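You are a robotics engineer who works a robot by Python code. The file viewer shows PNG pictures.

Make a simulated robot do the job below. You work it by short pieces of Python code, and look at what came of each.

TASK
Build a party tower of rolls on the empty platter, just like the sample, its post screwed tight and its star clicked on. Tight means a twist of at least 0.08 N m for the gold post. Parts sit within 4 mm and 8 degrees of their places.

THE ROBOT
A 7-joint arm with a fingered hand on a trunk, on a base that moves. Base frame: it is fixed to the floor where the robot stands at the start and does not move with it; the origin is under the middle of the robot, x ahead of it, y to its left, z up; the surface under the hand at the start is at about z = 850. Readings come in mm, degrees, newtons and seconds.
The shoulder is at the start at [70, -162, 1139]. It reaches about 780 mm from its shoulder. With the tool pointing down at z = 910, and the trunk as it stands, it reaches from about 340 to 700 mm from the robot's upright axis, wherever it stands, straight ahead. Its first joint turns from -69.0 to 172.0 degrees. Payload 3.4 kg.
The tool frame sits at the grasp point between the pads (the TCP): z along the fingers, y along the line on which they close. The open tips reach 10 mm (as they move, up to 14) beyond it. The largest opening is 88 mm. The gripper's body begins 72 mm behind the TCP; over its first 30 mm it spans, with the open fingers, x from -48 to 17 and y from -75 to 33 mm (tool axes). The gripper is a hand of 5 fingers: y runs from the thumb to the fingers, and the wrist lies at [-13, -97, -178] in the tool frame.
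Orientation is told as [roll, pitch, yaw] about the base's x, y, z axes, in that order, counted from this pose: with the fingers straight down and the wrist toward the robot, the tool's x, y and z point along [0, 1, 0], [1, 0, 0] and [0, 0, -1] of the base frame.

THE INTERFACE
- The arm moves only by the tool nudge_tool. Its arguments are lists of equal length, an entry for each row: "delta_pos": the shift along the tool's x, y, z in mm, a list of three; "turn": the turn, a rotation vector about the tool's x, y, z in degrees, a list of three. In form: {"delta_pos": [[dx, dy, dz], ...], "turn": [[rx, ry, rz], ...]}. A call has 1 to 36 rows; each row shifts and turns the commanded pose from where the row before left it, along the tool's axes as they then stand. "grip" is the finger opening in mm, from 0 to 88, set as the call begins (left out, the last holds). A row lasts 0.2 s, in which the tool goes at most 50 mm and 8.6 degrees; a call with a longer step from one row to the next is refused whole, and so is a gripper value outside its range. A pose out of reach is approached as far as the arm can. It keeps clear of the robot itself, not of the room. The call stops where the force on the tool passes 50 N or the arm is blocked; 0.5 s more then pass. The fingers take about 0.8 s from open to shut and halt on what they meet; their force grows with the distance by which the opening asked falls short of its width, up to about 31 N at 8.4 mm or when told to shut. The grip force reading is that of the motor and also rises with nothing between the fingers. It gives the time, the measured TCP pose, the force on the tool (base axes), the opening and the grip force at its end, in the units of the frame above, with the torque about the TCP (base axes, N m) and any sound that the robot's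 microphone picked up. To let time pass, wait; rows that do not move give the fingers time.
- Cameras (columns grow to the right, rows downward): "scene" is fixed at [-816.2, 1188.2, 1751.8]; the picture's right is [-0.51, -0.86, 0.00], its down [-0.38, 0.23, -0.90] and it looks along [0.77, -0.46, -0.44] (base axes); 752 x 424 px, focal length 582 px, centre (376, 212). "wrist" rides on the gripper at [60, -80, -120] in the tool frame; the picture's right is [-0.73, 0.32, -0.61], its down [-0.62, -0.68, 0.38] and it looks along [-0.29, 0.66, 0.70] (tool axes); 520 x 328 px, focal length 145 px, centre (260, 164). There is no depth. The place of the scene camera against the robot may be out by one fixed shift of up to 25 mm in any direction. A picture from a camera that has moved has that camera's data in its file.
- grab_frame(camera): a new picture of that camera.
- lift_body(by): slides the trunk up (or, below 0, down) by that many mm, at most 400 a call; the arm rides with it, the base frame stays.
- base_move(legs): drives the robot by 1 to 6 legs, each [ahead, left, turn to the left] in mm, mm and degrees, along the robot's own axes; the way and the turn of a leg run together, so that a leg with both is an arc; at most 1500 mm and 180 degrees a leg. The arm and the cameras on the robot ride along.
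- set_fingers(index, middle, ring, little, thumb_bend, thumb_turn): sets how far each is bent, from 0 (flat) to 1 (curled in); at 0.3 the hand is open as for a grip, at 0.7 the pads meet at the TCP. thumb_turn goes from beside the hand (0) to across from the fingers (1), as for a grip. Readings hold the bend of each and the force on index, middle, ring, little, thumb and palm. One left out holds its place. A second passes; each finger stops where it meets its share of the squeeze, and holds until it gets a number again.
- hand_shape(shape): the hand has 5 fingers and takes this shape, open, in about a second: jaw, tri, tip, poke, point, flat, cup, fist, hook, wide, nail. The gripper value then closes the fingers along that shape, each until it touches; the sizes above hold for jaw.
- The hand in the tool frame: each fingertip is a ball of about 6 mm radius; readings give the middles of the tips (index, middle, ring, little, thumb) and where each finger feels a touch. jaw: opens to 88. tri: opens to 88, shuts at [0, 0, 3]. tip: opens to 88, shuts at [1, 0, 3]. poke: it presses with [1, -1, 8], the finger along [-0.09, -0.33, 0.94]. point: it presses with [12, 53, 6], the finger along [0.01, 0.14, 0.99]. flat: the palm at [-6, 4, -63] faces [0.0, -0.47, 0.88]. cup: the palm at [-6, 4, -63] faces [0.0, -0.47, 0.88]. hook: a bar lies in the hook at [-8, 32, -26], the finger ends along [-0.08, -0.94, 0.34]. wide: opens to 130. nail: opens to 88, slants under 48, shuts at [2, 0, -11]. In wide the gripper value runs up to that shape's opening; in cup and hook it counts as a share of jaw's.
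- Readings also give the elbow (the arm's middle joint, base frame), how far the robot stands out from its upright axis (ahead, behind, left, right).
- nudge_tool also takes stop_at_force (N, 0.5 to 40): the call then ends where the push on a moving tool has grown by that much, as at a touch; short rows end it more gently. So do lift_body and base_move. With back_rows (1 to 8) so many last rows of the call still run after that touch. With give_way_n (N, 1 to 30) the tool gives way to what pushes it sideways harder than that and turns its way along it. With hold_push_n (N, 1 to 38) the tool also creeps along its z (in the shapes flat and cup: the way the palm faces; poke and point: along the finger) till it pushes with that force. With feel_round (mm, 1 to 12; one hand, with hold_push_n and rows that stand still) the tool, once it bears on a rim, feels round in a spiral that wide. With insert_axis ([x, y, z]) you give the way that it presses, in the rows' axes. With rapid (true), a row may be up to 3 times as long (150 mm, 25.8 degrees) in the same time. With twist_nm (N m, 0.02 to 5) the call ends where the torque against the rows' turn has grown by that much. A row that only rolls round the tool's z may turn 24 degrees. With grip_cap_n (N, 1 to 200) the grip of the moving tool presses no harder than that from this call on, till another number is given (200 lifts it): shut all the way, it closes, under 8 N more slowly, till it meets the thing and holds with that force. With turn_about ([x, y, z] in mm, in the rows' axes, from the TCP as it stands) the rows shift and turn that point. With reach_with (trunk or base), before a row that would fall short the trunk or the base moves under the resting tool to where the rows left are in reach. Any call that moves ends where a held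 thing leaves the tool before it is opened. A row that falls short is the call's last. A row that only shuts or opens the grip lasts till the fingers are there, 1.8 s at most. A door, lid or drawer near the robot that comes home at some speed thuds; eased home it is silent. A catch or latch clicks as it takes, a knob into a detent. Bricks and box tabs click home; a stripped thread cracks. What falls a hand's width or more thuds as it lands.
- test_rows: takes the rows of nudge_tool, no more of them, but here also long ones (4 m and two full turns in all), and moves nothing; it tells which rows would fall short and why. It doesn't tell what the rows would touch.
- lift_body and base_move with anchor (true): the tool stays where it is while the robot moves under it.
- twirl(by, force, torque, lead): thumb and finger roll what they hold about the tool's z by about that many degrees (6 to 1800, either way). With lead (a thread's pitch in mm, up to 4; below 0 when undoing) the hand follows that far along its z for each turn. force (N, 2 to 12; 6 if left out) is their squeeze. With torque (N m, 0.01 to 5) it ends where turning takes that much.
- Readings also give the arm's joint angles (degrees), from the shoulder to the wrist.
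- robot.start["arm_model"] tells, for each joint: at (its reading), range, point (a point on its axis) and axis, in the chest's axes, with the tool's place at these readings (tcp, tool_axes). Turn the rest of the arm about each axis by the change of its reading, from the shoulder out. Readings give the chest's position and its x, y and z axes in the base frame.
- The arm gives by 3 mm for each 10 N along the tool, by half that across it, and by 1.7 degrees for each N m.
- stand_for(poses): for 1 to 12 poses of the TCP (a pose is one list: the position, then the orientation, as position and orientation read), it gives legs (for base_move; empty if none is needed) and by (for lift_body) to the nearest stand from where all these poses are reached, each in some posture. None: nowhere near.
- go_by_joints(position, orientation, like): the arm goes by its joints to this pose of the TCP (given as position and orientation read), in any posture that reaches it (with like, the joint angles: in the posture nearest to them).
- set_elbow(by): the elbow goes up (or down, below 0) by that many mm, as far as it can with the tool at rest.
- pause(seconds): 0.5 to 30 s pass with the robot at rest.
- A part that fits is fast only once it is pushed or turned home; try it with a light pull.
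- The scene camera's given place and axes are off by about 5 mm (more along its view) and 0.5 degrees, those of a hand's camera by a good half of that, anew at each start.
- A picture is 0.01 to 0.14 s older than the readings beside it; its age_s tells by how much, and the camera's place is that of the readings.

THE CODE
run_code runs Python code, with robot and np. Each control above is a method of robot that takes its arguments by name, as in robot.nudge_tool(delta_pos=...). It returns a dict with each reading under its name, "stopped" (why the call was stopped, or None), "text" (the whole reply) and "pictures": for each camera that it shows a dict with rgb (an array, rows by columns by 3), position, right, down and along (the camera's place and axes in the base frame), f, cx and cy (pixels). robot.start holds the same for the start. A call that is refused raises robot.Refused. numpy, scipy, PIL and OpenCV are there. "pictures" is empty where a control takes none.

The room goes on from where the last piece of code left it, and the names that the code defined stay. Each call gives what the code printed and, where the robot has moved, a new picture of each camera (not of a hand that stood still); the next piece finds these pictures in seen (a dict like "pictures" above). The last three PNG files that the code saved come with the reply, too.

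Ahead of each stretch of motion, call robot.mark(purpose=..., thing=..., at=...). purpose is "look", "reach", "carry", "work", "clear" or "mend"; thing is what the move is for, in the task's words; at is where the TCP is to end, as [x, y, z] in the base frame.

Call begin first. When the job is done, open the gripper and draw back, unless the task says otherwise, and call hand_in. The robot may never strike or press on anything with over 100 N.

Request:
begin()

```text
The code runs in /workdir/runs/start0.
clock: 0.0
position: [456.6, -5.5, 1160.0]
orientation: [0.2, 0.0, 0.0]
contact_force: [-0.3, 0.2, 0.3]
torque: [-0.01, -0.01, 0.03]
finger_gap: 87.6
gripper_force: 0.0
shape: jaw
bend: [0.3, 0.3, 0.3, 0.3, 0.3, 0.97]
finger forces: [0.0, 0.0, 0.1, 0.0, 0.1, 0.0]
fingertips: [[5.0, 49.6, 1.8], [-8.8, 50.0, 2.9], [-22.8, 49.3, -0.1], [-35.9, 47.1, -16.0], [0.0, -49.9, 1.1]]
joint angles: [160.2, 11.2, -136.0, 108.9, -62.8, 47.6, -106.8]
elbow: [193.2, -202.4, 1421.6]
trunk travel left (down, up): [-625.0, 315.0]
robot x, y, heading: [2.5, 1.3, -0.0]
stands out: [520.0, 261.0, 261.0, 268.0]
chest position: [0.7, -0.8, 1138.3]
chest axes: [[1.0, 0.0, -0.0004], [0.0, 1.0, 0.0009], [0.0004, -0.0009, 1.0]]
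at 0 s; pictures: scene, wrist
```

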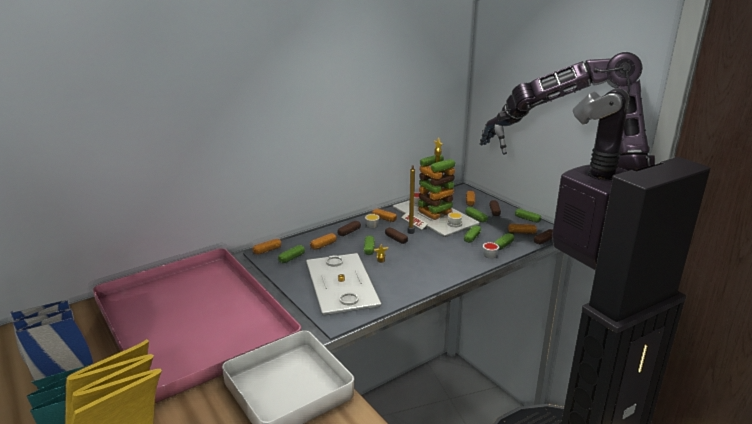

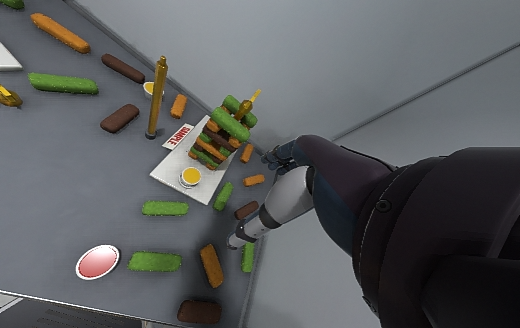

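```python
from PIL import Image
import cv2, os
print(os.getcwd())
print({k:v for k,v in robot.start.items() if k not in('pictures','text')})
P=robot.start['pictures']
for k,v in P.items():
    print(k,{a:(b if a!='rgb' else b.shape) for a,b in v.items()})
def crop(img,box,s,name):
    im=Image.fromarray(img).crop(box)
    im=im.resize((im.width*s,im.height*s),Image.BICUBIC)
    im.save(name)
crop(P['scene']['rgb'],(380,125,560,275),7,'a.png')
crop(P['scene']['rgb'],(240,190,430,330),7,'b.png')
crop(P['wrist']['rgb'],(0,0,290,328),4,'c.png')
```

```text
/workdir/runs/start0
{'stopped': None, 'clock': 0.0, 'position': [456.6, -5.5, 1160.0], 'orientation': [0.2, 0.0, 0.0], 'contact_force': [-0.3, 0.2, 0.3], 'torque': [-0.01, -0.01, 0.03], 'finger_gap': 87.6, 'gripper_force': 0.0, 'shape': 'jaw', 'bend': [0.3, 0.3, 0.3, 0.3, 0.3, 0.97], 'finger forces': [0.0, 0.0, 0.1, 0.0, 0.1, 0.0], 'fingertips': [[5.0, 49.6, 1.8], [-8.8, 50.0, 2.9], [-22.8, 49.3, -0.1], [-35.9, 47.1, -16.0], [0.0, -49.9, 1.1]], 'joint angles': [160.2, 11.2, -136.0, 108.9, -62.8, 47.6, -106.8], 'elbow': [193.2, -202.4, 1421.6], 'trunk travel left (down, up)': [-625.0, 315.0], 'robot x, y, heading': [2.5, 1.3, -0.0], 'stands out': [520.0, 261.0, 261.0, 268.0], 'chest position': [0.7, -0.8, 1138.3], 'chest axes': [[1.0, 0.0, -0.0004], [0.0, 1.0, 0.0009], [0.0004, -0.0009, 1.0]], 'arm_model': {'at': [160.25, 11.16, -136.03, 108.91, -62.83, 47.62, -106.78], 'range': [[-66.0, 170.0], [-23.0, 147.0], [-147.0, 147.0], [2.0, 144.0], [-164.0, 164.0], [-81.0, 81.0], [-172.0, 172.0]], 'point': [[69.5, -94.1, 0.1], [69.5, -160.6, 0.2], [100.2, -178.5, 85.8], [192.5, -200.7, 282.2], [256.2, -140.6, 271.8], [358.6, -15.1, 199.0], [391.7, -15.2, 155.1]], 'axis': [[0.0, -1.0, 0.0009], [0.9413, -0.0003, -0.3376], [0.3312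, -0.1927, 0.9237], [-0.6065, 0.7064, 0.3648], [0.5764, 0.7068, -0.4102], [-0.7641, 0.2884, -0.577], [0.6024, -0.0008, -0.7982]], 'slides': [False, False, False, False, False, False, False], 'tcp': [455.6, -2.7, 21.2], 'tool_axes': [[0.0002, 1.0, -0.0009], [1.0, -0.0002, 0.0007], [0.0007, -0.0009, -1.0]]}}
scene {'position': array([-816.2, 1188.2, 1751.8]), 'right': array([-0.5148, -0.8573,  0.    ]), 'down': array([-0.3775,  0.2267, -0.8978]), 'along': array([ 0.7697, -0.4622, -0.4403]), 'f': 582.5, 'cx': 376.0, 'cy': 212.0, 'age_s': 0.025, 'rgb': (424, 752, 3)}
wrist {'position': array([ 375.8,   55. , 1279.7]), 'right': array([ 0.3247, -0.7263,  0.6059]), 'down': array([-0.6807, -0.6242, -0.3834]), 'along': array([ 0.6567, -0.2879, -0.6971]), 'f': 144.7, 'cx': 260.0, 'cy': 164.0, 'age_s': 0.021, 'rgb': (328, 520, 3)}
at 0 s; pictures: a.png, b.png, c.png
```

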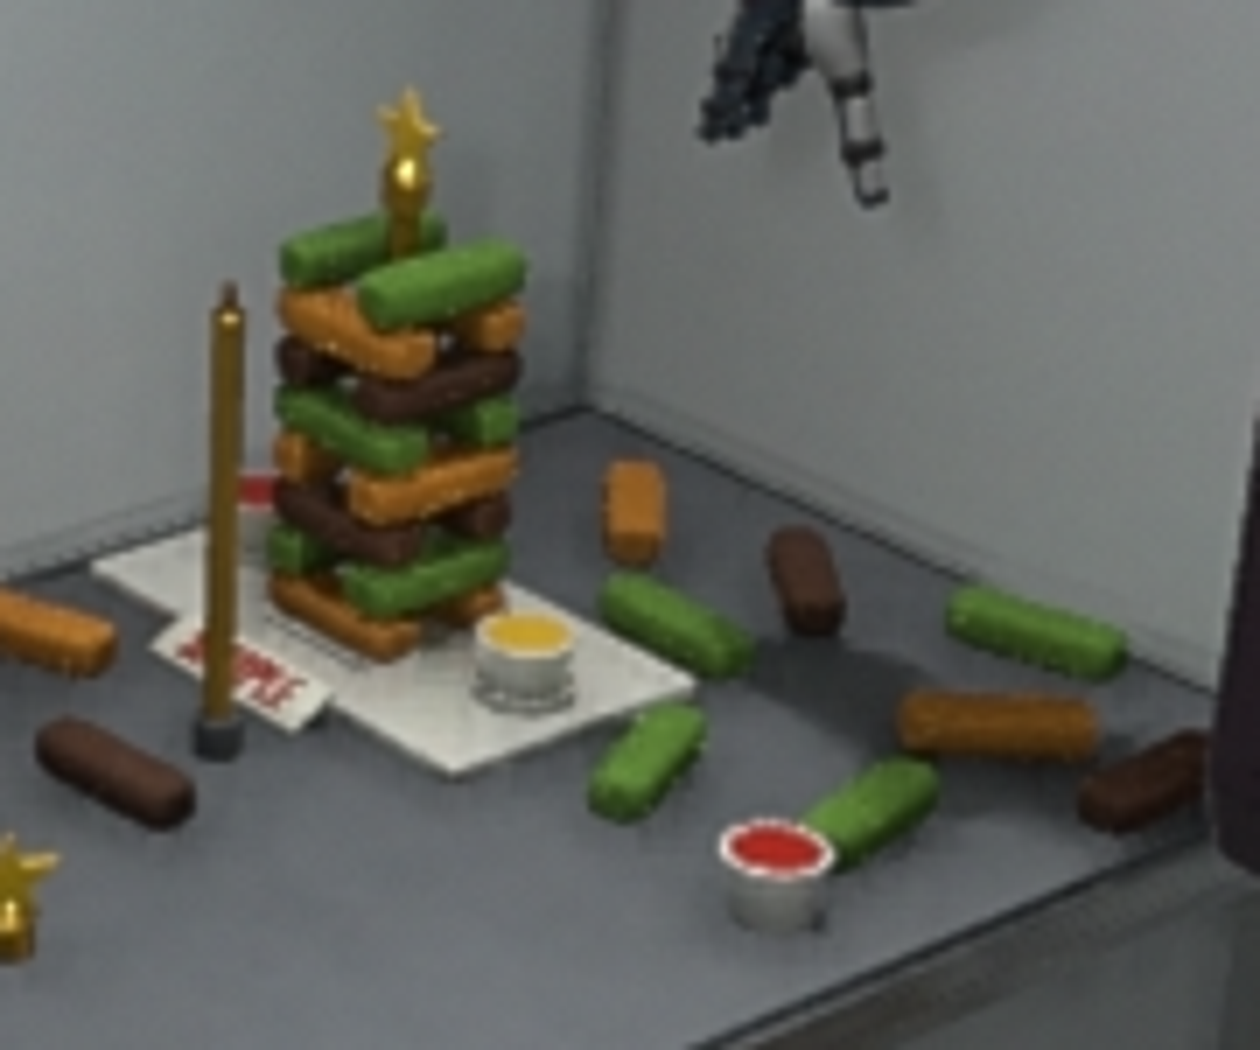

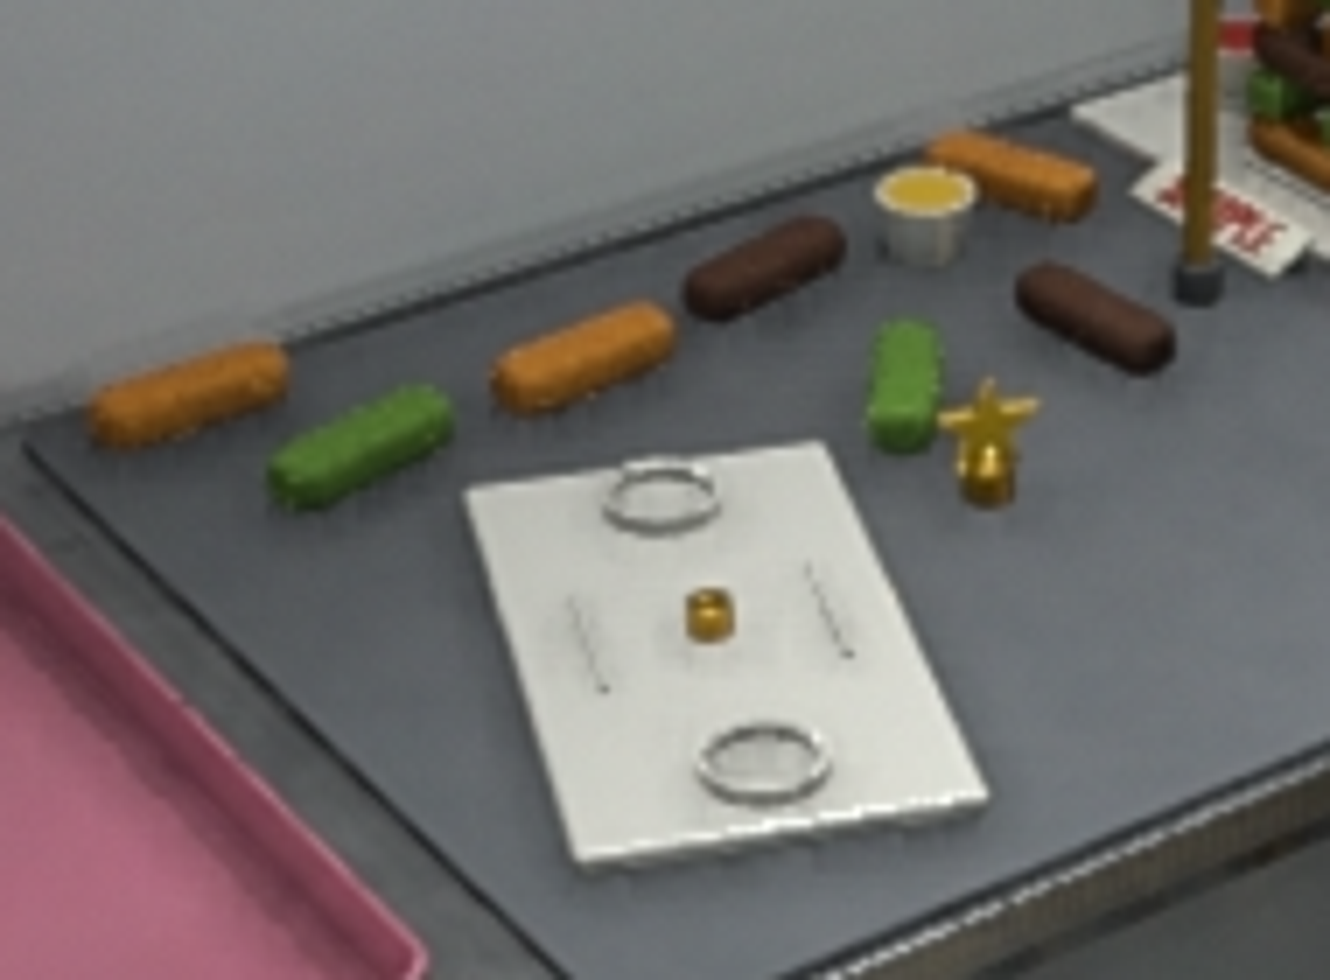

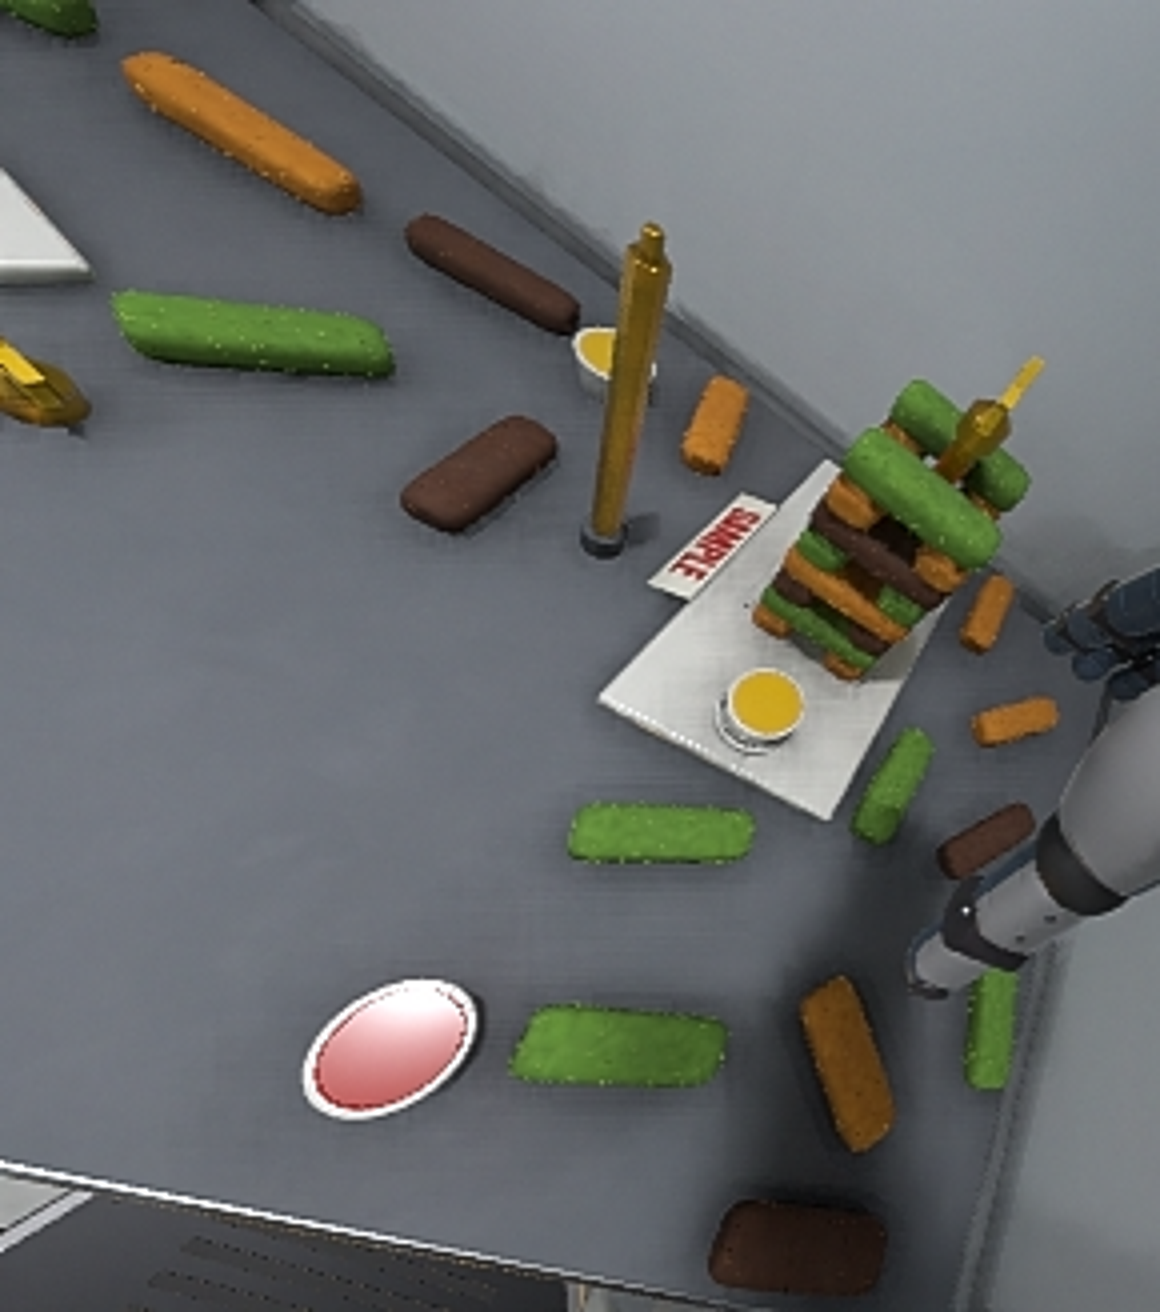

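```python
import time
def avg(cam,n=6):
    fr=[robot.grab_frame(camera=cam) for i in range(n)]
    ps=[f['pictures'][cam] for f in fr]
    d=dict(ps[-1]); d['rgb']=np.mean([p['rgb'].astype(float) for p in ps],0).round().astype(np.uint8)
    return d
t=time.time()
S0=avg('scene',8); W0=avg('wrist',8)
print(time.time()-t)
def ray(c,u,v):
    d=np.array(c['along'])+np.array(c['right'])*(u-c['cx'])/c['f']+np.array(c['down'])*(v-c['cy'])/c['f']
    return d/np.linalg.norm(d)
def bp(c,u,v,z):
    d=ray(c,u,v);p=np.array(c['position'],float)
    return p+d*(z-p[2])/d[2]
def proj(c,X):
    X=np.asarray(X,float)-np.array(c['position'])
    z=X@np.array(c['along'])
    return np.stack([c['cx']+c['f']*(X@np.array(c['right']))/z,c['cy']+c['f']*(X@np.array(c['down']))/z],-1)
def tri(obs):
    A=np.zeros((3,3));b=np.zeros(3)
    for c,u,v in obs:
        d=ray(c,u,v);M=np.eye(3)-np.outer(d,d);A+=M;b+=M@np.array(c['position'],float)
    X=np.linalg.solve(A,b)
    return X,[np.round(proj(c,X)-[u,v],1) for c,u,v in obs]
def ortho(c,z,x0,x1,y0,y1,s=1.0,name=None,grid=50):
    # top view: up = +x, left = +y
    H=int((x1-x0)*s);W=int((y1-y0)*s)
    yy,xx=np.meshgrid(y1-(np.arange(W)+.5)/s,x1-(np.arange(H)+.5)/s)
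    X=np.stack([xx,yy,np.full_like(xx,z)],-1)
    uv=proj(c,X).astype(np.float32)
    zz=(X-np.array(c['position']))@np.array(c['along'])
    uv[zz<=1]=-10
    im=cv2.remap(c['rgb'],uv[...,0]-0.5,uv[...,1]-0.5,cv2.INTER_CUBIC)
    if grid:
        ov=im.copy()
        for x in np.arange(np.ceil(x0/grid)*grid,x1,grid):
            r=int((x1-x)*s);cv2.line(ov,(0,r),(W,r),(0,255,255),1);cv2.putText(im,str(int(x)),(2,r-2),0,0.45,(255,255,0),1);cv2.putText(ov,str(int(x)),(2,r-2),0,0.45,(255,255,0),1)
        for y in np.arange(np.ceil(y0/grid)*grid,y1,grid):
            q=int((y1-y)*s);cv2.line(ov,(q,0),(q,H),(0,255,255),1);cv2.putText(im,str(int(y)),(q+2,12),0,0.45,(255,255,0),1);cv2.putText(ov,str(int(y)),(q+2,12),0,0.45,(255,255,0),1)
        im=cv2.addWeighted(im,0.7,ov,0.3,0)
    if name: Image.fromarray(im).save(name)
    return im
ortho(S0,860,150,800,-450,650,1.3,'a.png');
ortho(W0,860,150,800,-450,650,1.3,'b.png');
crop(S0['rgb'],(385,130,485,240),10,'c.png')
```

```text
8.95708680152893
at 0 s; pictures: a.png, b.png, c.png
```

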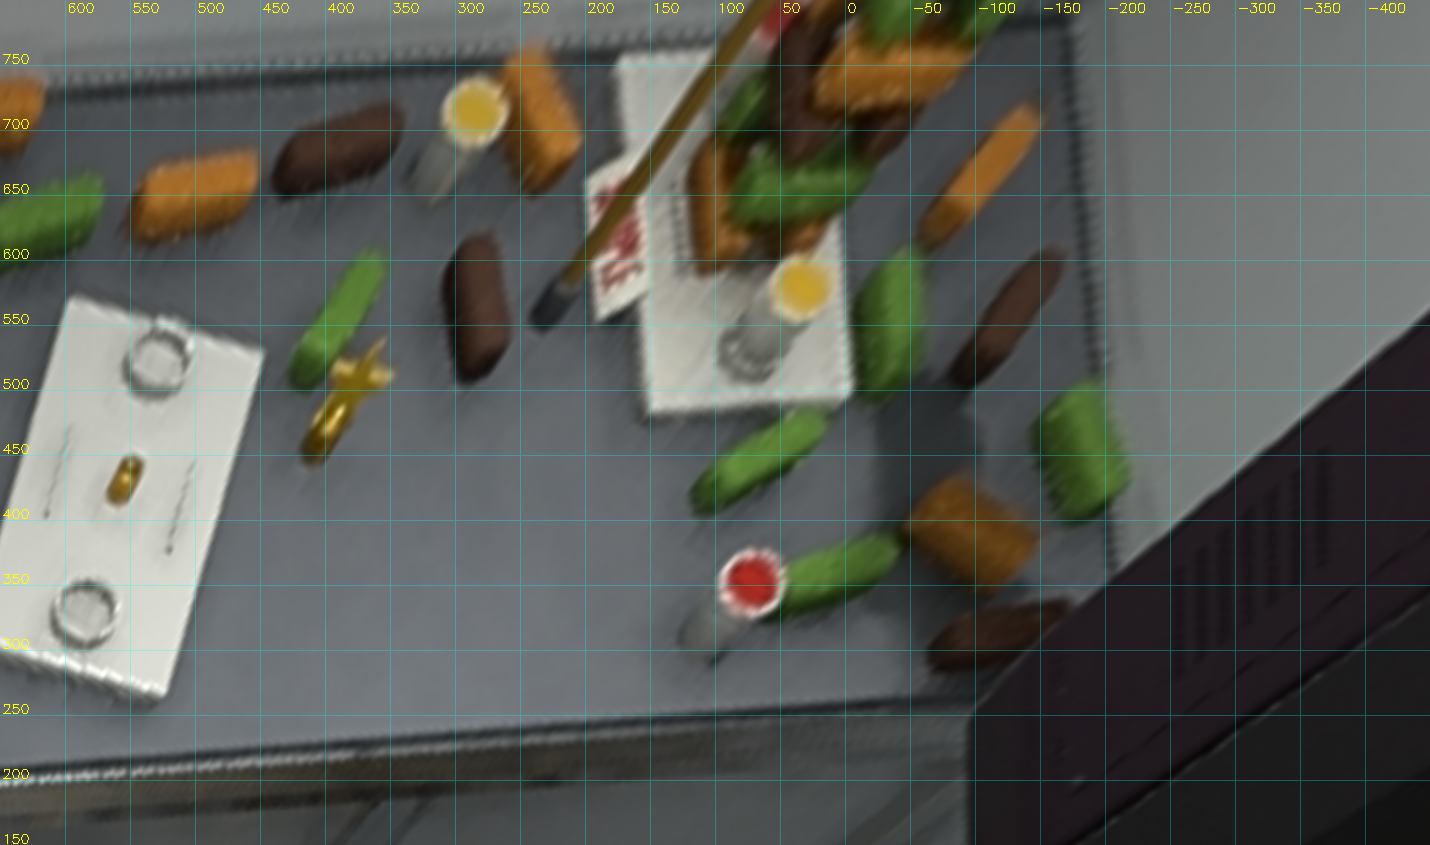

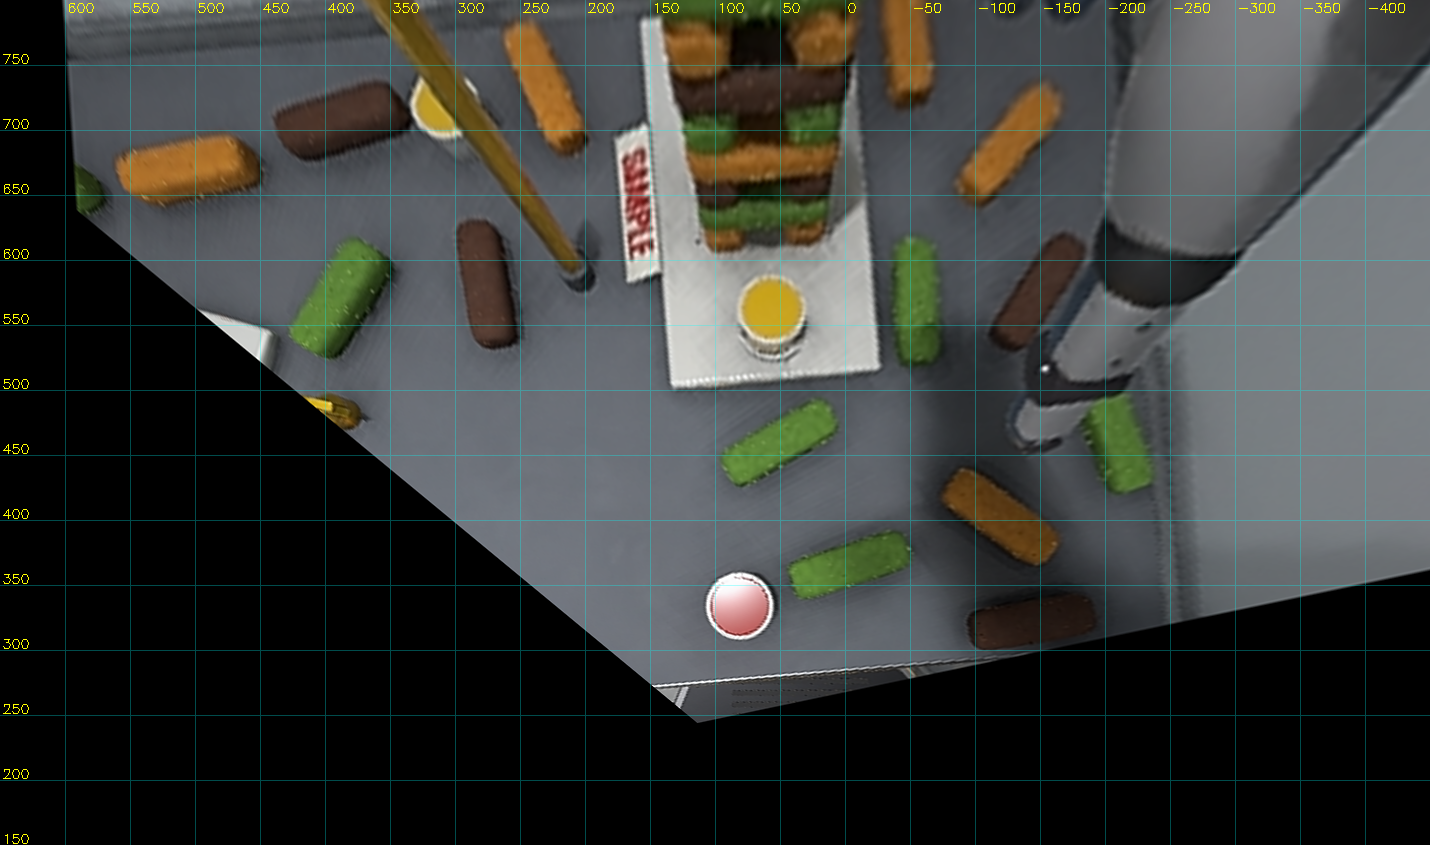

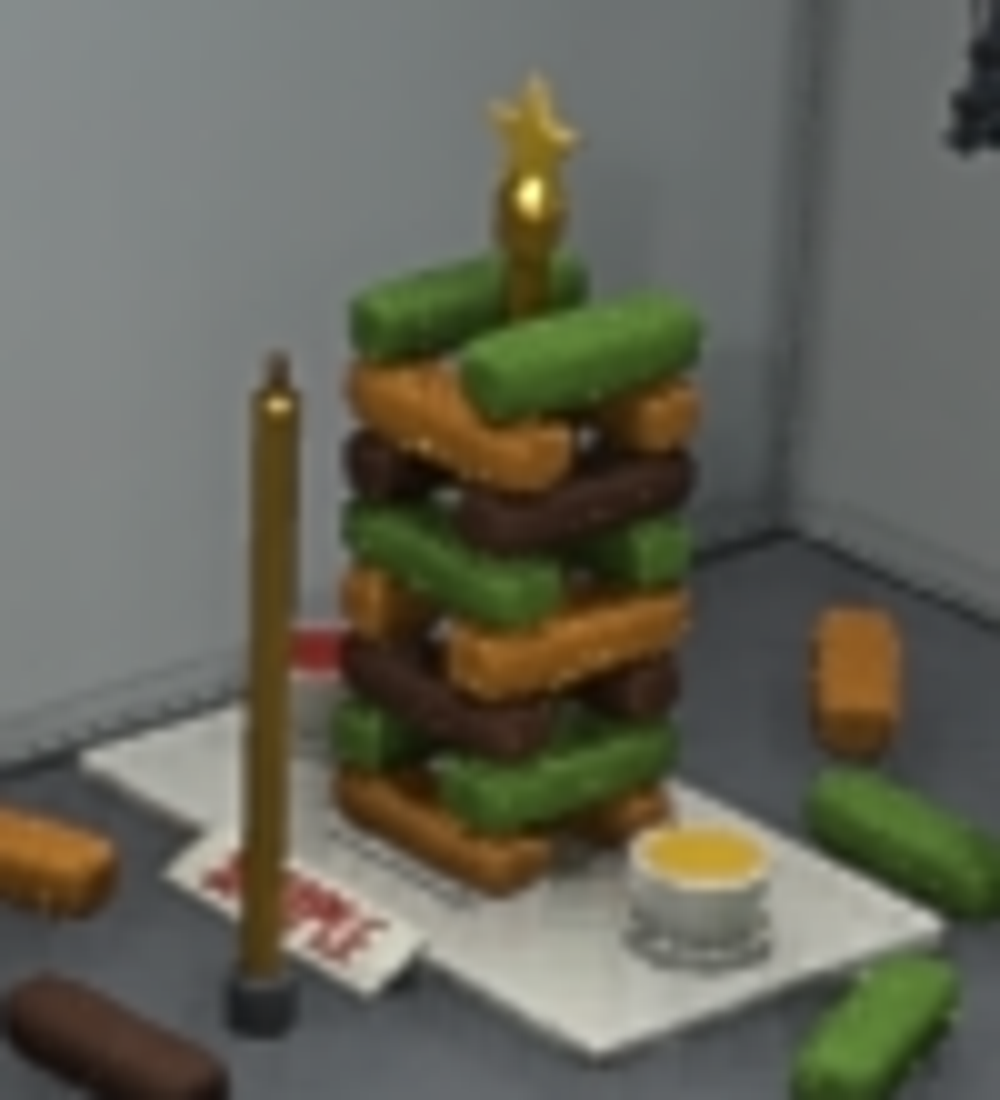

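```python
def gcrop(img,box,s,name,step=10,pts=None,gamma=1.0):
    x0,y0,x1,y1=box
    sub=img[y0:y1,x0:x1]
    if gamma!=1: sub=(255*(sub/255.)**gamma).astype(np.uint8)
    im=cv2.resize(sub,None,fx=s,fy=s,interpolation=cv2.INTER_CUBIC)
    if step:
        for u in range(int(np.ceil(x0/step)*step),x1,step):
            q=int((u-x0)*s);cv2.line(im,(q,0),(q,8),(255,255,0),1);cv2.putText(im,str(u),(q+2,20),0,0.4,(255,255,0),1)
            for v in range(int(np.ceil(y0/step)*step),y1,step):
                cv2.circle(im,(q,int((v-y0)*s)),1,(0,255,255),-1)
        for v in range(int(np.ceil(y0/step)*step),y1,step):
            r=int((v-y0)*s);cv2.line(im,(0,r),(8,r),(255,255,0),1);cv2.putText(im,str(v),(10,r+4),0,0.4,(255,255,0),1)
    if pts is not None:
        for p in pts:
            p=np.asarray(p)
            if p.ndim==1: cv2.circle(im,(int((p[0]-x0)*s),int((p[1]-y0)*s)),3,(255,0,255),1)
            else: cv2.polylines(im,[np.round((p-[x0,y0])*s-0.5).astype(np.int32)],True,(255,0,255),1,cv2.LINE_AA)
    if name: Image.fromarray(im).save(name)
    return im
gcrop(S0['rgb'],(380,115,520,265),8,'a.png')
gcrop(W0['rgb'],(130,45,275,250),6,'b.png')
gcrop(S0['rgb'],(400,30,752,424),3,'c.png',step=20,gamma=0.6);
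```

```text
at 0 s; pictures: a.png, b.png, c.png
```

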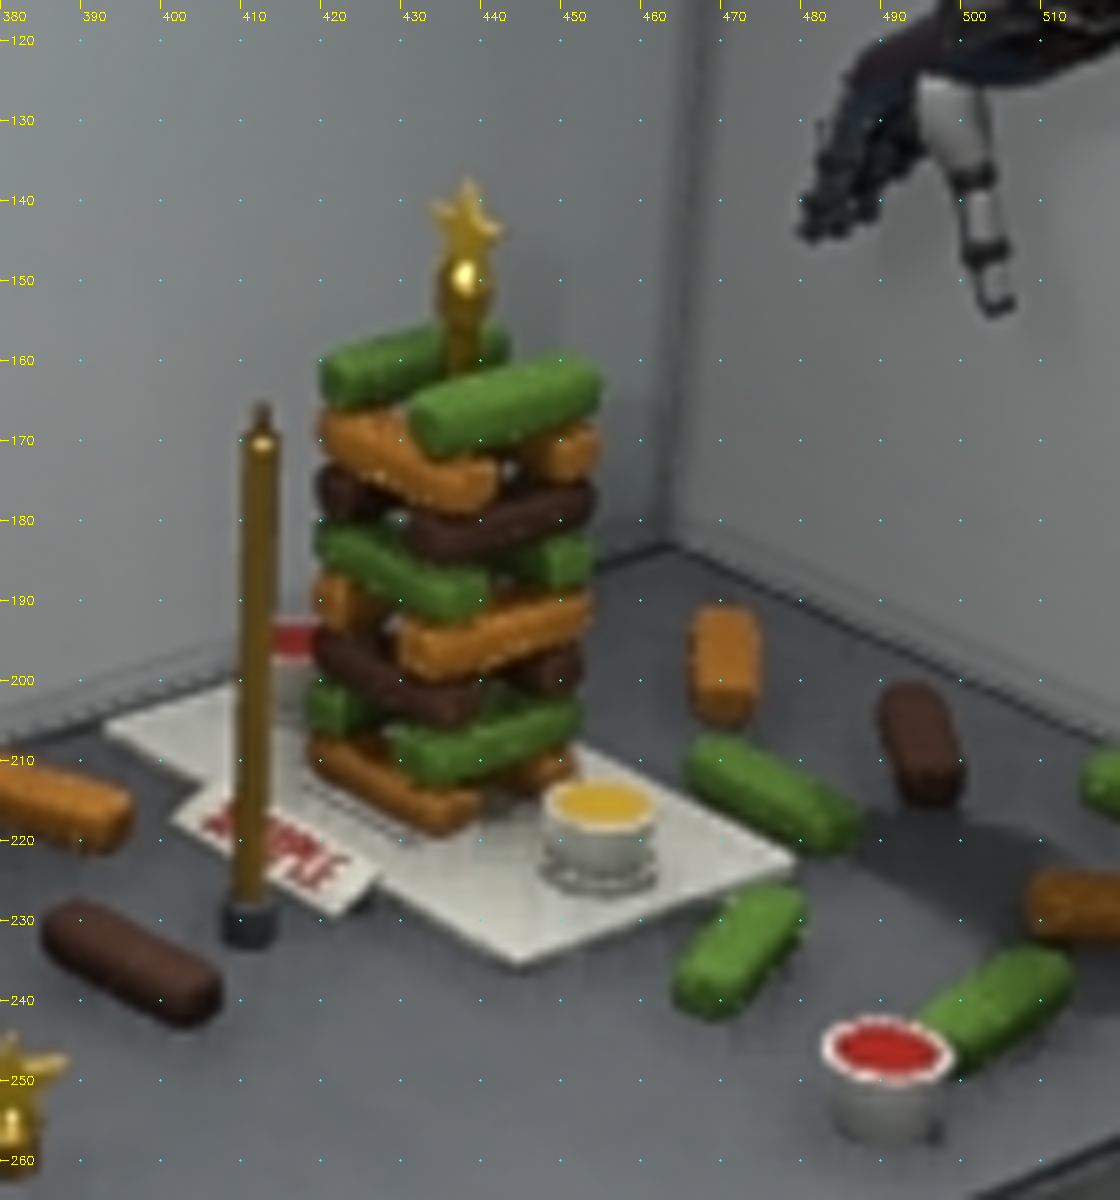

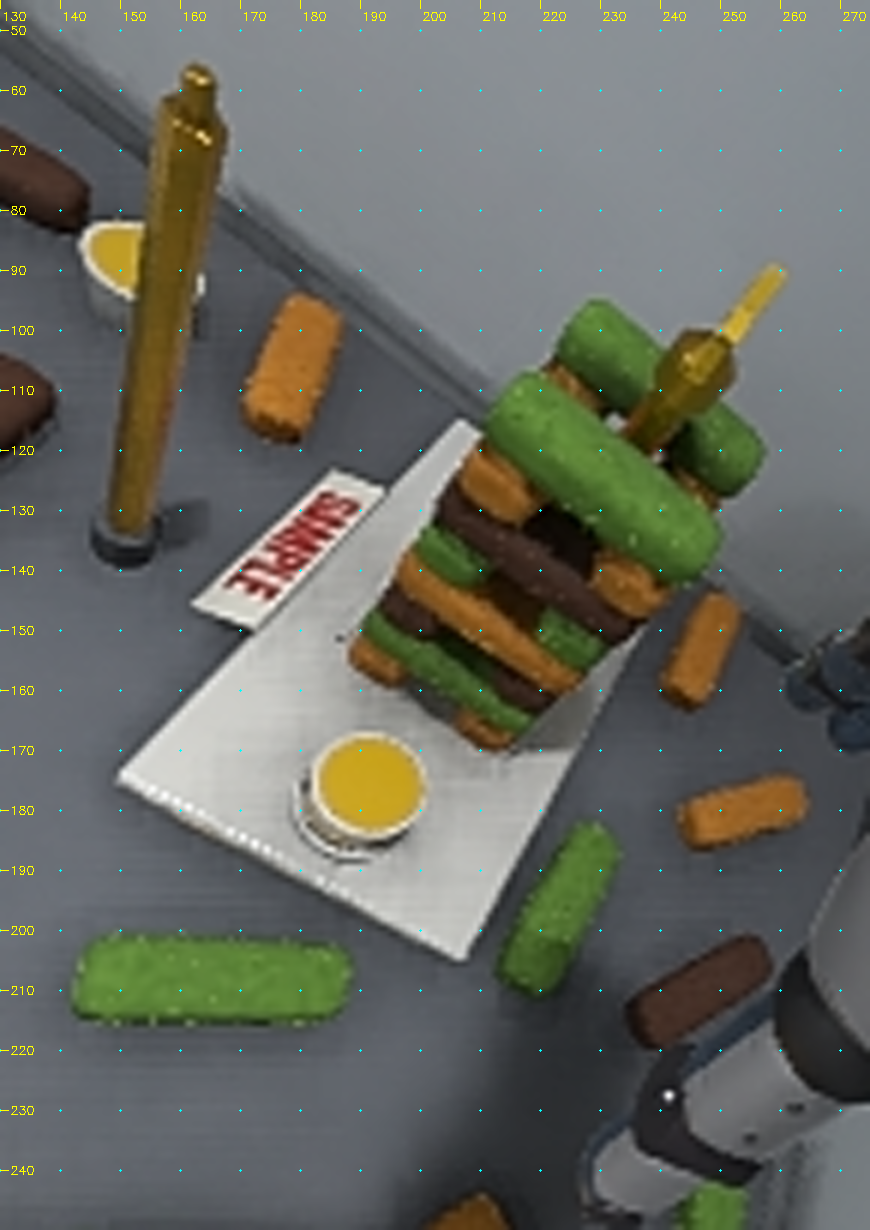

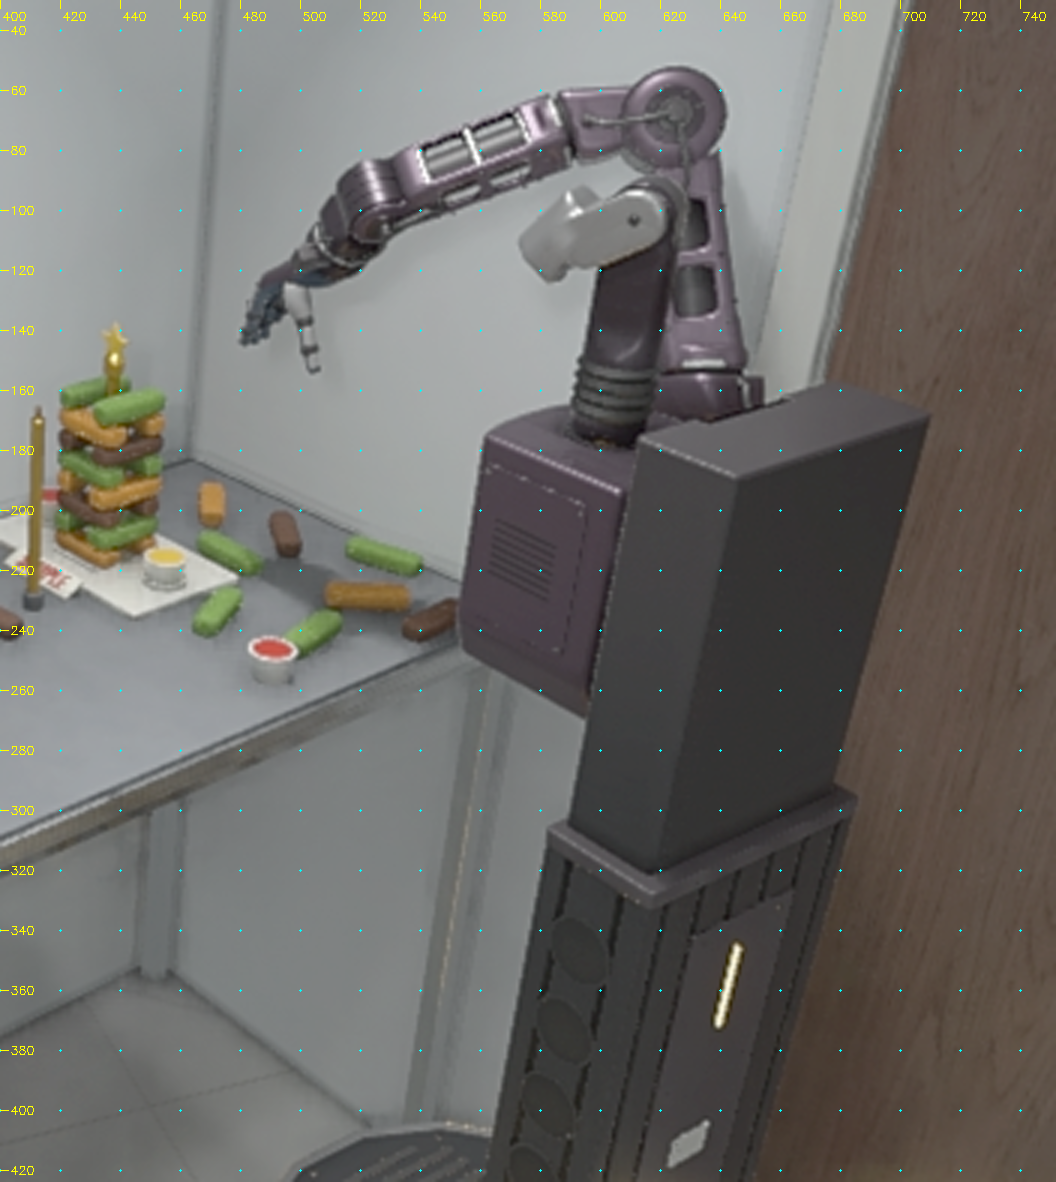

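```python
from scipy.optimize import least_squares
from scipy.spatial.transform import Rotation as Rot
def adj(c,dp,dr):
    d=dict(c);R=Rot.from_rotvec(np.radians(dr)).as_matrix()
    d['position']=np.array(c['position'],float)+dp
    for k in('right','down','along'): d[k]=R@np.array(c[k])
    return d
pairs={'plNL':((444.8,235.2),(149.5,174.3),856),'plNR':((479.3,222.2),(207.5,205),856),'plFL':((392.7,205.6),(206.7,114.8),856),
'ycup':((455.3,215.4),(191.5,176),None),'peg':((412.7,165.5),(163,57.5),None),'startip':((438.5,137.5),(260,89.5),None),
'rcup':((491,246.2),(97.7,262),None),'ycup2':((372.2,217.3),(153.5,88.5),None),'eplFR':((357.3,253),(23,67.5),856),
'labNL':((421.7,229.3),(162,145.5),None),'labFL':((401.5,217.3),(185.5,123),None)}
def res(p):
    c=adj(S0,p[:3],p[3:6]);r=[]
    for i,(k,(a,b,z)) in enumerate(pairs.items()):
        X=p[6+3*i:9+3*i]
        r+=list((proj(c,X)-a)/0.4)+list((proj(W0,X)-b)/0.5)
        if z: r.append((X[2]-z)/2)
    r+=list((proj(c,[456.6-49.9,-5.5,1159])-[504.6,152.6])/0.7)
    r+=list((proj(c,[456.6+49.6,-0.5,1158])-[481.3,143.5])/0.7)
    r+=list(p[:3]/15)+list(p[3:6]/0.4)
    return np.array(r)
p0=np.r_[np.zeros(6),np.concatenate([tri([(S0,*a),(W0,*b)])[0] for a,b,z in pairs.values()])]
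sol=least_squares(res,p0);p=sol.x
print(p[:6].round(2),np.abs(sol.fun).max())
for i,k in enumerate(pairs): print(k,p[6+3*i:9+3*i].round(1))
Sadj=p[:6].copy();S=adj(S0,p[:3],p[3:6])
for n,(u,v,z) in dict(corner=(463.5,183,850),backleft=(243.5,253,850),frontleft=(329,339,850),front=(550,246,850),rightedge=(550,222,850),
   woodA=(387,423,850),woodB=(350,385,850),whitetrayR=(354,380,900),pink=(300,327,880),
   e1=(306.5,260.3,856),e2=(357.3,253,856),e3=(381,303.7,856),e4=(322.5,312.6,856),sock=(341.4,276,870),ring1=(334.5,261,860),ring2=(349,299,860),star=(381,260.5,850),post=(411,232,850)).items():
    print(n,bp(S,u,v,z).round(0))
ortho(S,862,150,850,-300,900,1.15,'a.png');
gcrop(S0['rgb'],(200,200,480,424),5,'b.png',step=20,gamma=0.7);
```

```text
[-32.84  19.06  27.13  -0.1   -0.07   0.16] 2.1892721641287958
plNL [503.4 133.4 857.3]
plNR [518.5 -28.3 856.9]
plFL [788.1 157.8 856.3]
ycup [546.1  57.  893.5]
peg [ 593.8  207.5 1089.9]
startip [ 653.7   64.2 1142.2]
rcup [334.8  80.3 881.9]
ycup2 [701.9 296.6 881.2]
eplFR [546.1 442.5 858.3]
labNL [586.2 168.9 852.6]
labFL [697.4 178.8 853.4]
corner [ 834. -211.  850.]
backleft [745. 745. 850.]
frontleft [221. 706. 850.]
front [ 280. -126.  850.]
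rightedge [ 404. -253.  850.]
woodA [-89. 726. 850.]
woodB [ 50. 739. 850.]
whitetrayR [ 10. 749. 900.]
pink [266. 763. 880.]
e1 [592. 596. 856.]
e2 [551. 440. 856.]
e3 [277. 518. 856.]
e4 [322. 674. 856.]
sock [437. 556. 870.]
ring1 [538. 527. 860.]
ring2 [336. 586. 860.]
star [482. 394. 850.]
post [591. 208. 850.]
at 0 s; pictures: a.png, b.png
```

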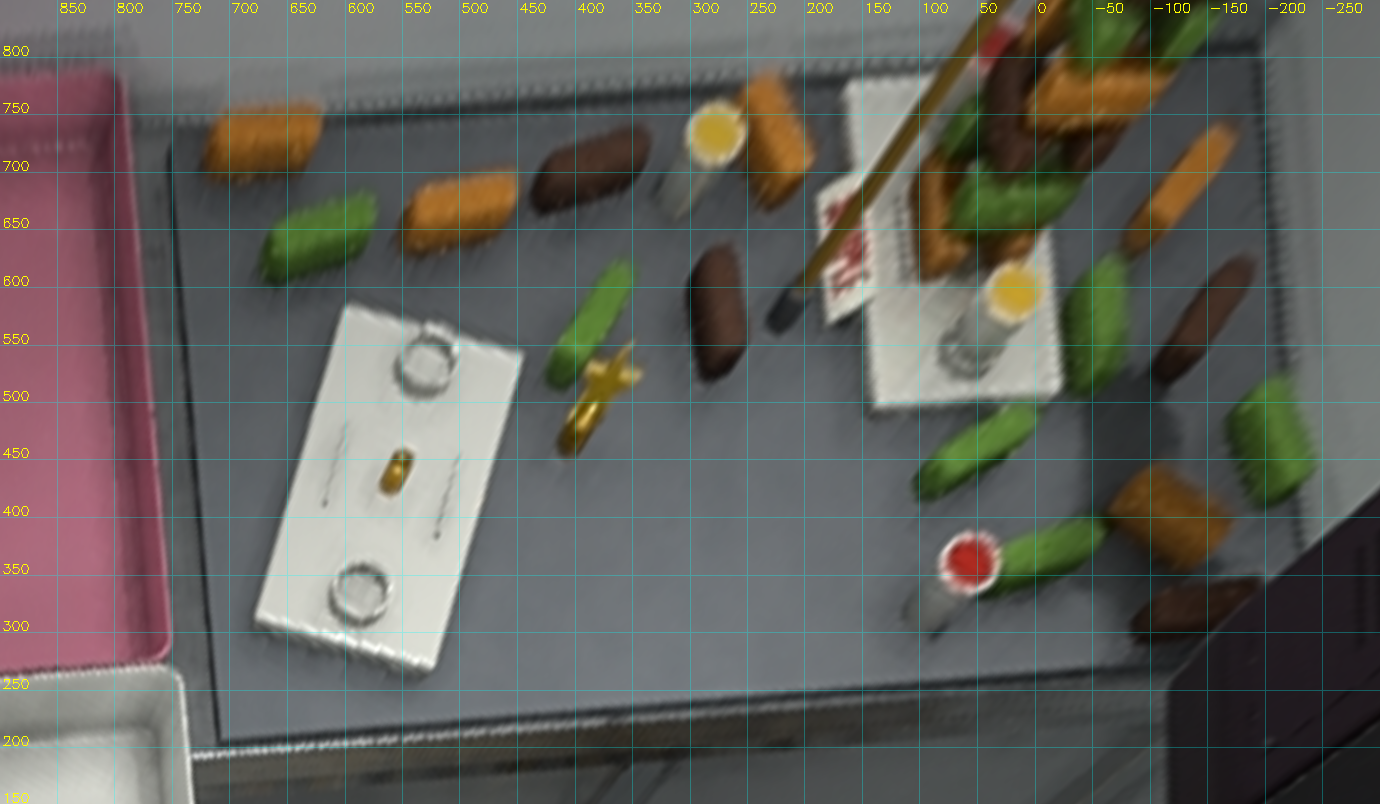

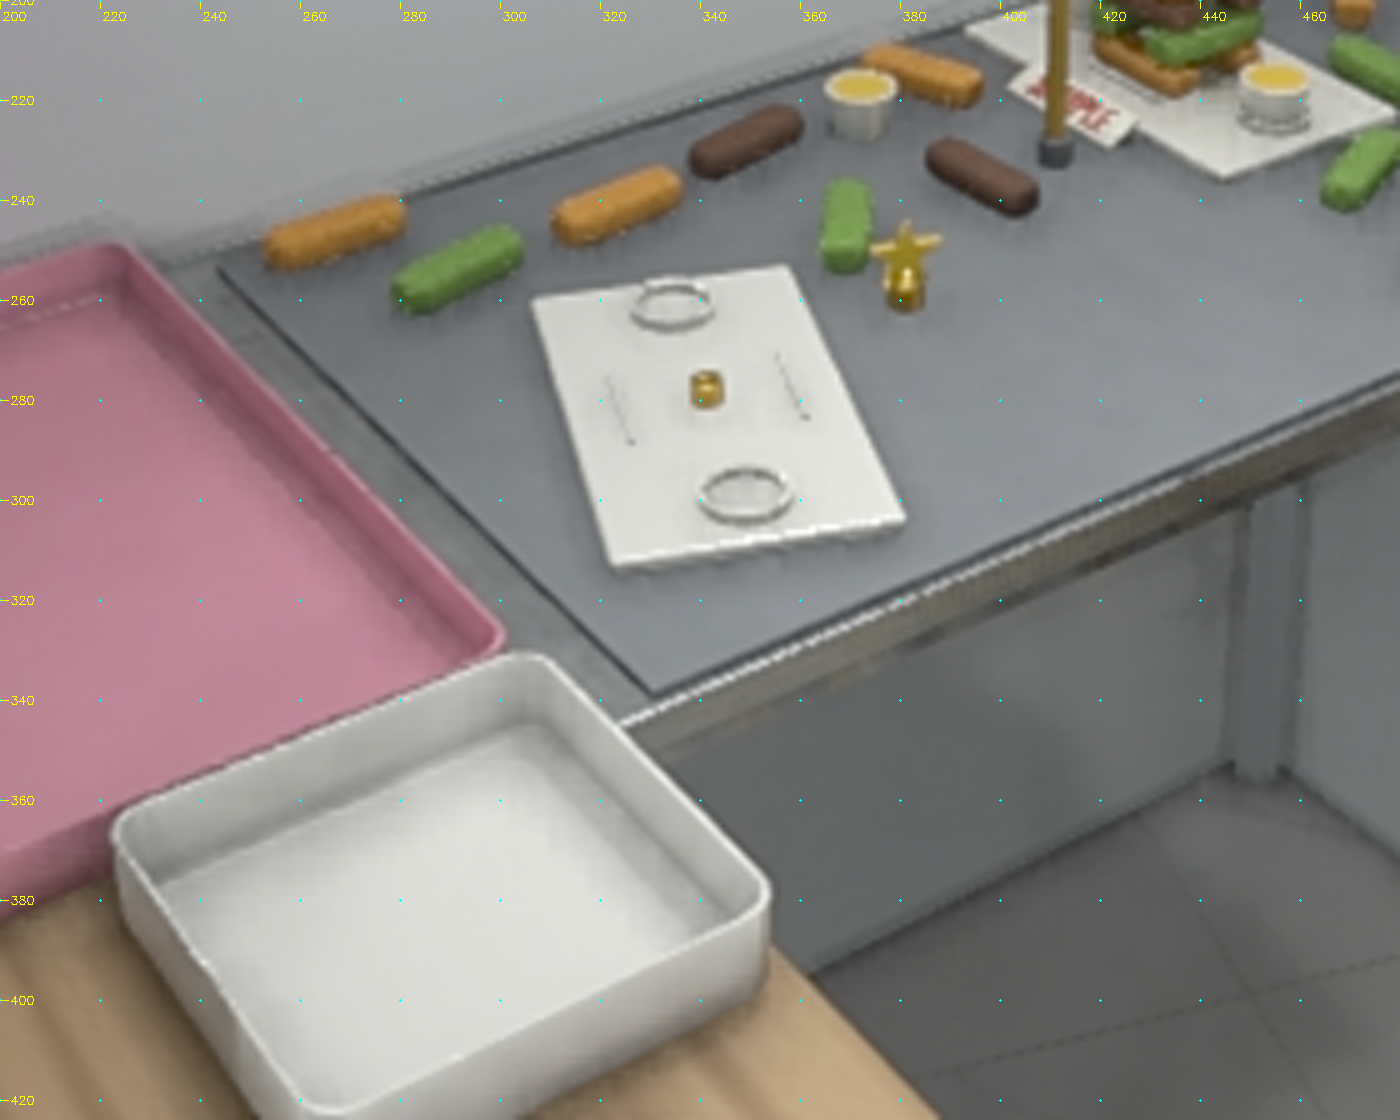

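```python
AM=robot.start['arm_model']
Q0=np.array(AM['at']);PT=np.array(AM['point']);AX=np.array(AM['axis']);AX/=np.linalg.norm(AX,axis=1)[:,None]
RNG=np.array(AM['range']);TCP0=np.array(AM['tcp']);TR0=np.array(AM['tool_axes']).T
R0=np.array([[0,1,0],[1,0,0],[0,0,-1.]]).T
def rpy2R(o): return Rot.from_euler('xyz',o,degrees=True).as_matrix()@R0
def R2rpy(R): return Rot.from_matrix(R@R0.T).as_euler('xyz',degrees=True)
def Rz(a): return Rot.from_euler('z',a,degrees=True).as_matrix()
def rodr(a,t):
    K=np.array([[0,-a[2],a[1]],[a[2],0,-a[0]],[-a[1],a[0],0]]);return np.eye(3)+np.sin(t)*K+(1-np.cos(t))*K@K
def fk(q):
    R=np.eye(3);t=np.zeros(3);ps=[];axs=[]
    for i in range(7):
        ps.append(R@PT[i]+t);axs.append(R@AX[i])
        Ri=rodr(AX[i],np.radians(q[i]-Q0[i]));t=R@(PT[i]-Ri@PT[i])+t;R=R@Ri
    return R@TCP0+t,R@TR0,np.array(ps),np.array(axs)
def bpy(c,u,v,y):
    d=ray(c,u,v);p=np.array(c['position'],float);return p+d*(y-p[1])/d[1]
for y in (80,100,120):
  print(y,[bpy(S,u,v,y).round(0) for u,v in[(561,175),(607,193),(553,246),(596,268),(613,177),(645,188),(574,113)]])
print(robot.stand_for(poses=[[437,556,875,0,0,74],[437,556,1060,0,0,-16],[770,-47,866,0,0,95]]))
print(robot.stand_for(poses=[[437,556,875,0,0,74],[437,556,1060,0,0,-16],[725,672,866,0,0,5]]))
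print(robot.stand_for(poses=[[437,556,875,0,0,74],[437,556,1060,0,0,-16],[460,-208,866,0,0,-74]]))
print(robot.test_rows(delta_pos=[[0,0,200],[300,0,0]],turn=[[0,0,0],[0,0,-70]]))
```

```text
80 [array([ 105.,   80., 1204.]), array([ -40.,   80., 1209.]), array([ 96.,  80., 998.]), array([ -49.,   80., 1004.]), array([ -47.,   80., 1253.]), array([-133.,   80., 1257.]), array([  94.,   80., 1372.])]
100 [array([  88.,  100., 1214.]), array([ -54.,  100., 1219.]), array([  79.,  100., 1012.]), array([ -63.,  100., 1018.]), array([ -62.,  100., 1262.]), array([-146.,  100., 1266.]), array([  77.,  100., 1379.])]
120 [array([  71.,  120., 1225.]), array([ -68.,  120., 1229.]), array([  62.,  120., 1026.]), array([ -78.,  120., 1032.]), array([ -76.,  120., 1272.]), array([-158.,  120., 1276.]), array([  60.,  120., 1386.])]
{'stopped': None, 'text': 'legs: [[150.0, 75.0, 0.0], [0.0, 0.0, 60.0]]\nby: 100.0', 'legs': [[150.0, 75.0, 0.0], [0.0, 0.0, 60.0]], 'by': 100.0, 'pictures': {}}
{'stopped': None, 'text': 'legs: [[225.0, 375.0, 0.0], [0.0, 0.0, 15.0]]\nby: 0.0', 'legs': [[225.0, 375.0, 0.0], [0.0, 0.0, 15.0]], 'by': 0.0, 'pictures': {}}
{'stopped': None, 'text': 'legs: [[75.0, 375.0, 0.0]]\nby: -100.0', 'legs': [[75.0, 375.0, 0.0]], 'by': -100.0, 'pictures': {}}
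{'stopped': None, 'text': 'every row is in reach\nfingertips at the last pose, as now bent (base frame): [[468.0, 344.0, 958.0], [482.0, 340.0, 957.0], [495.0, 335.0, 960.0], [506.0, 329.0, 976.0], [439.0, 249.0, 959.0]]', 'every row is in reach': '', 'fingertips at the last pose, as now bent (base frame)': [[468.0, 344.0, 958.0], [482.0, 340.0, 957.0], [495.0, 335.0, 960.0], [506.0, 329.0, 976.0], [439.0, 249.0, 959.0]], 'pictures': {}}
at 0 s; pictures: scene, wrist
```

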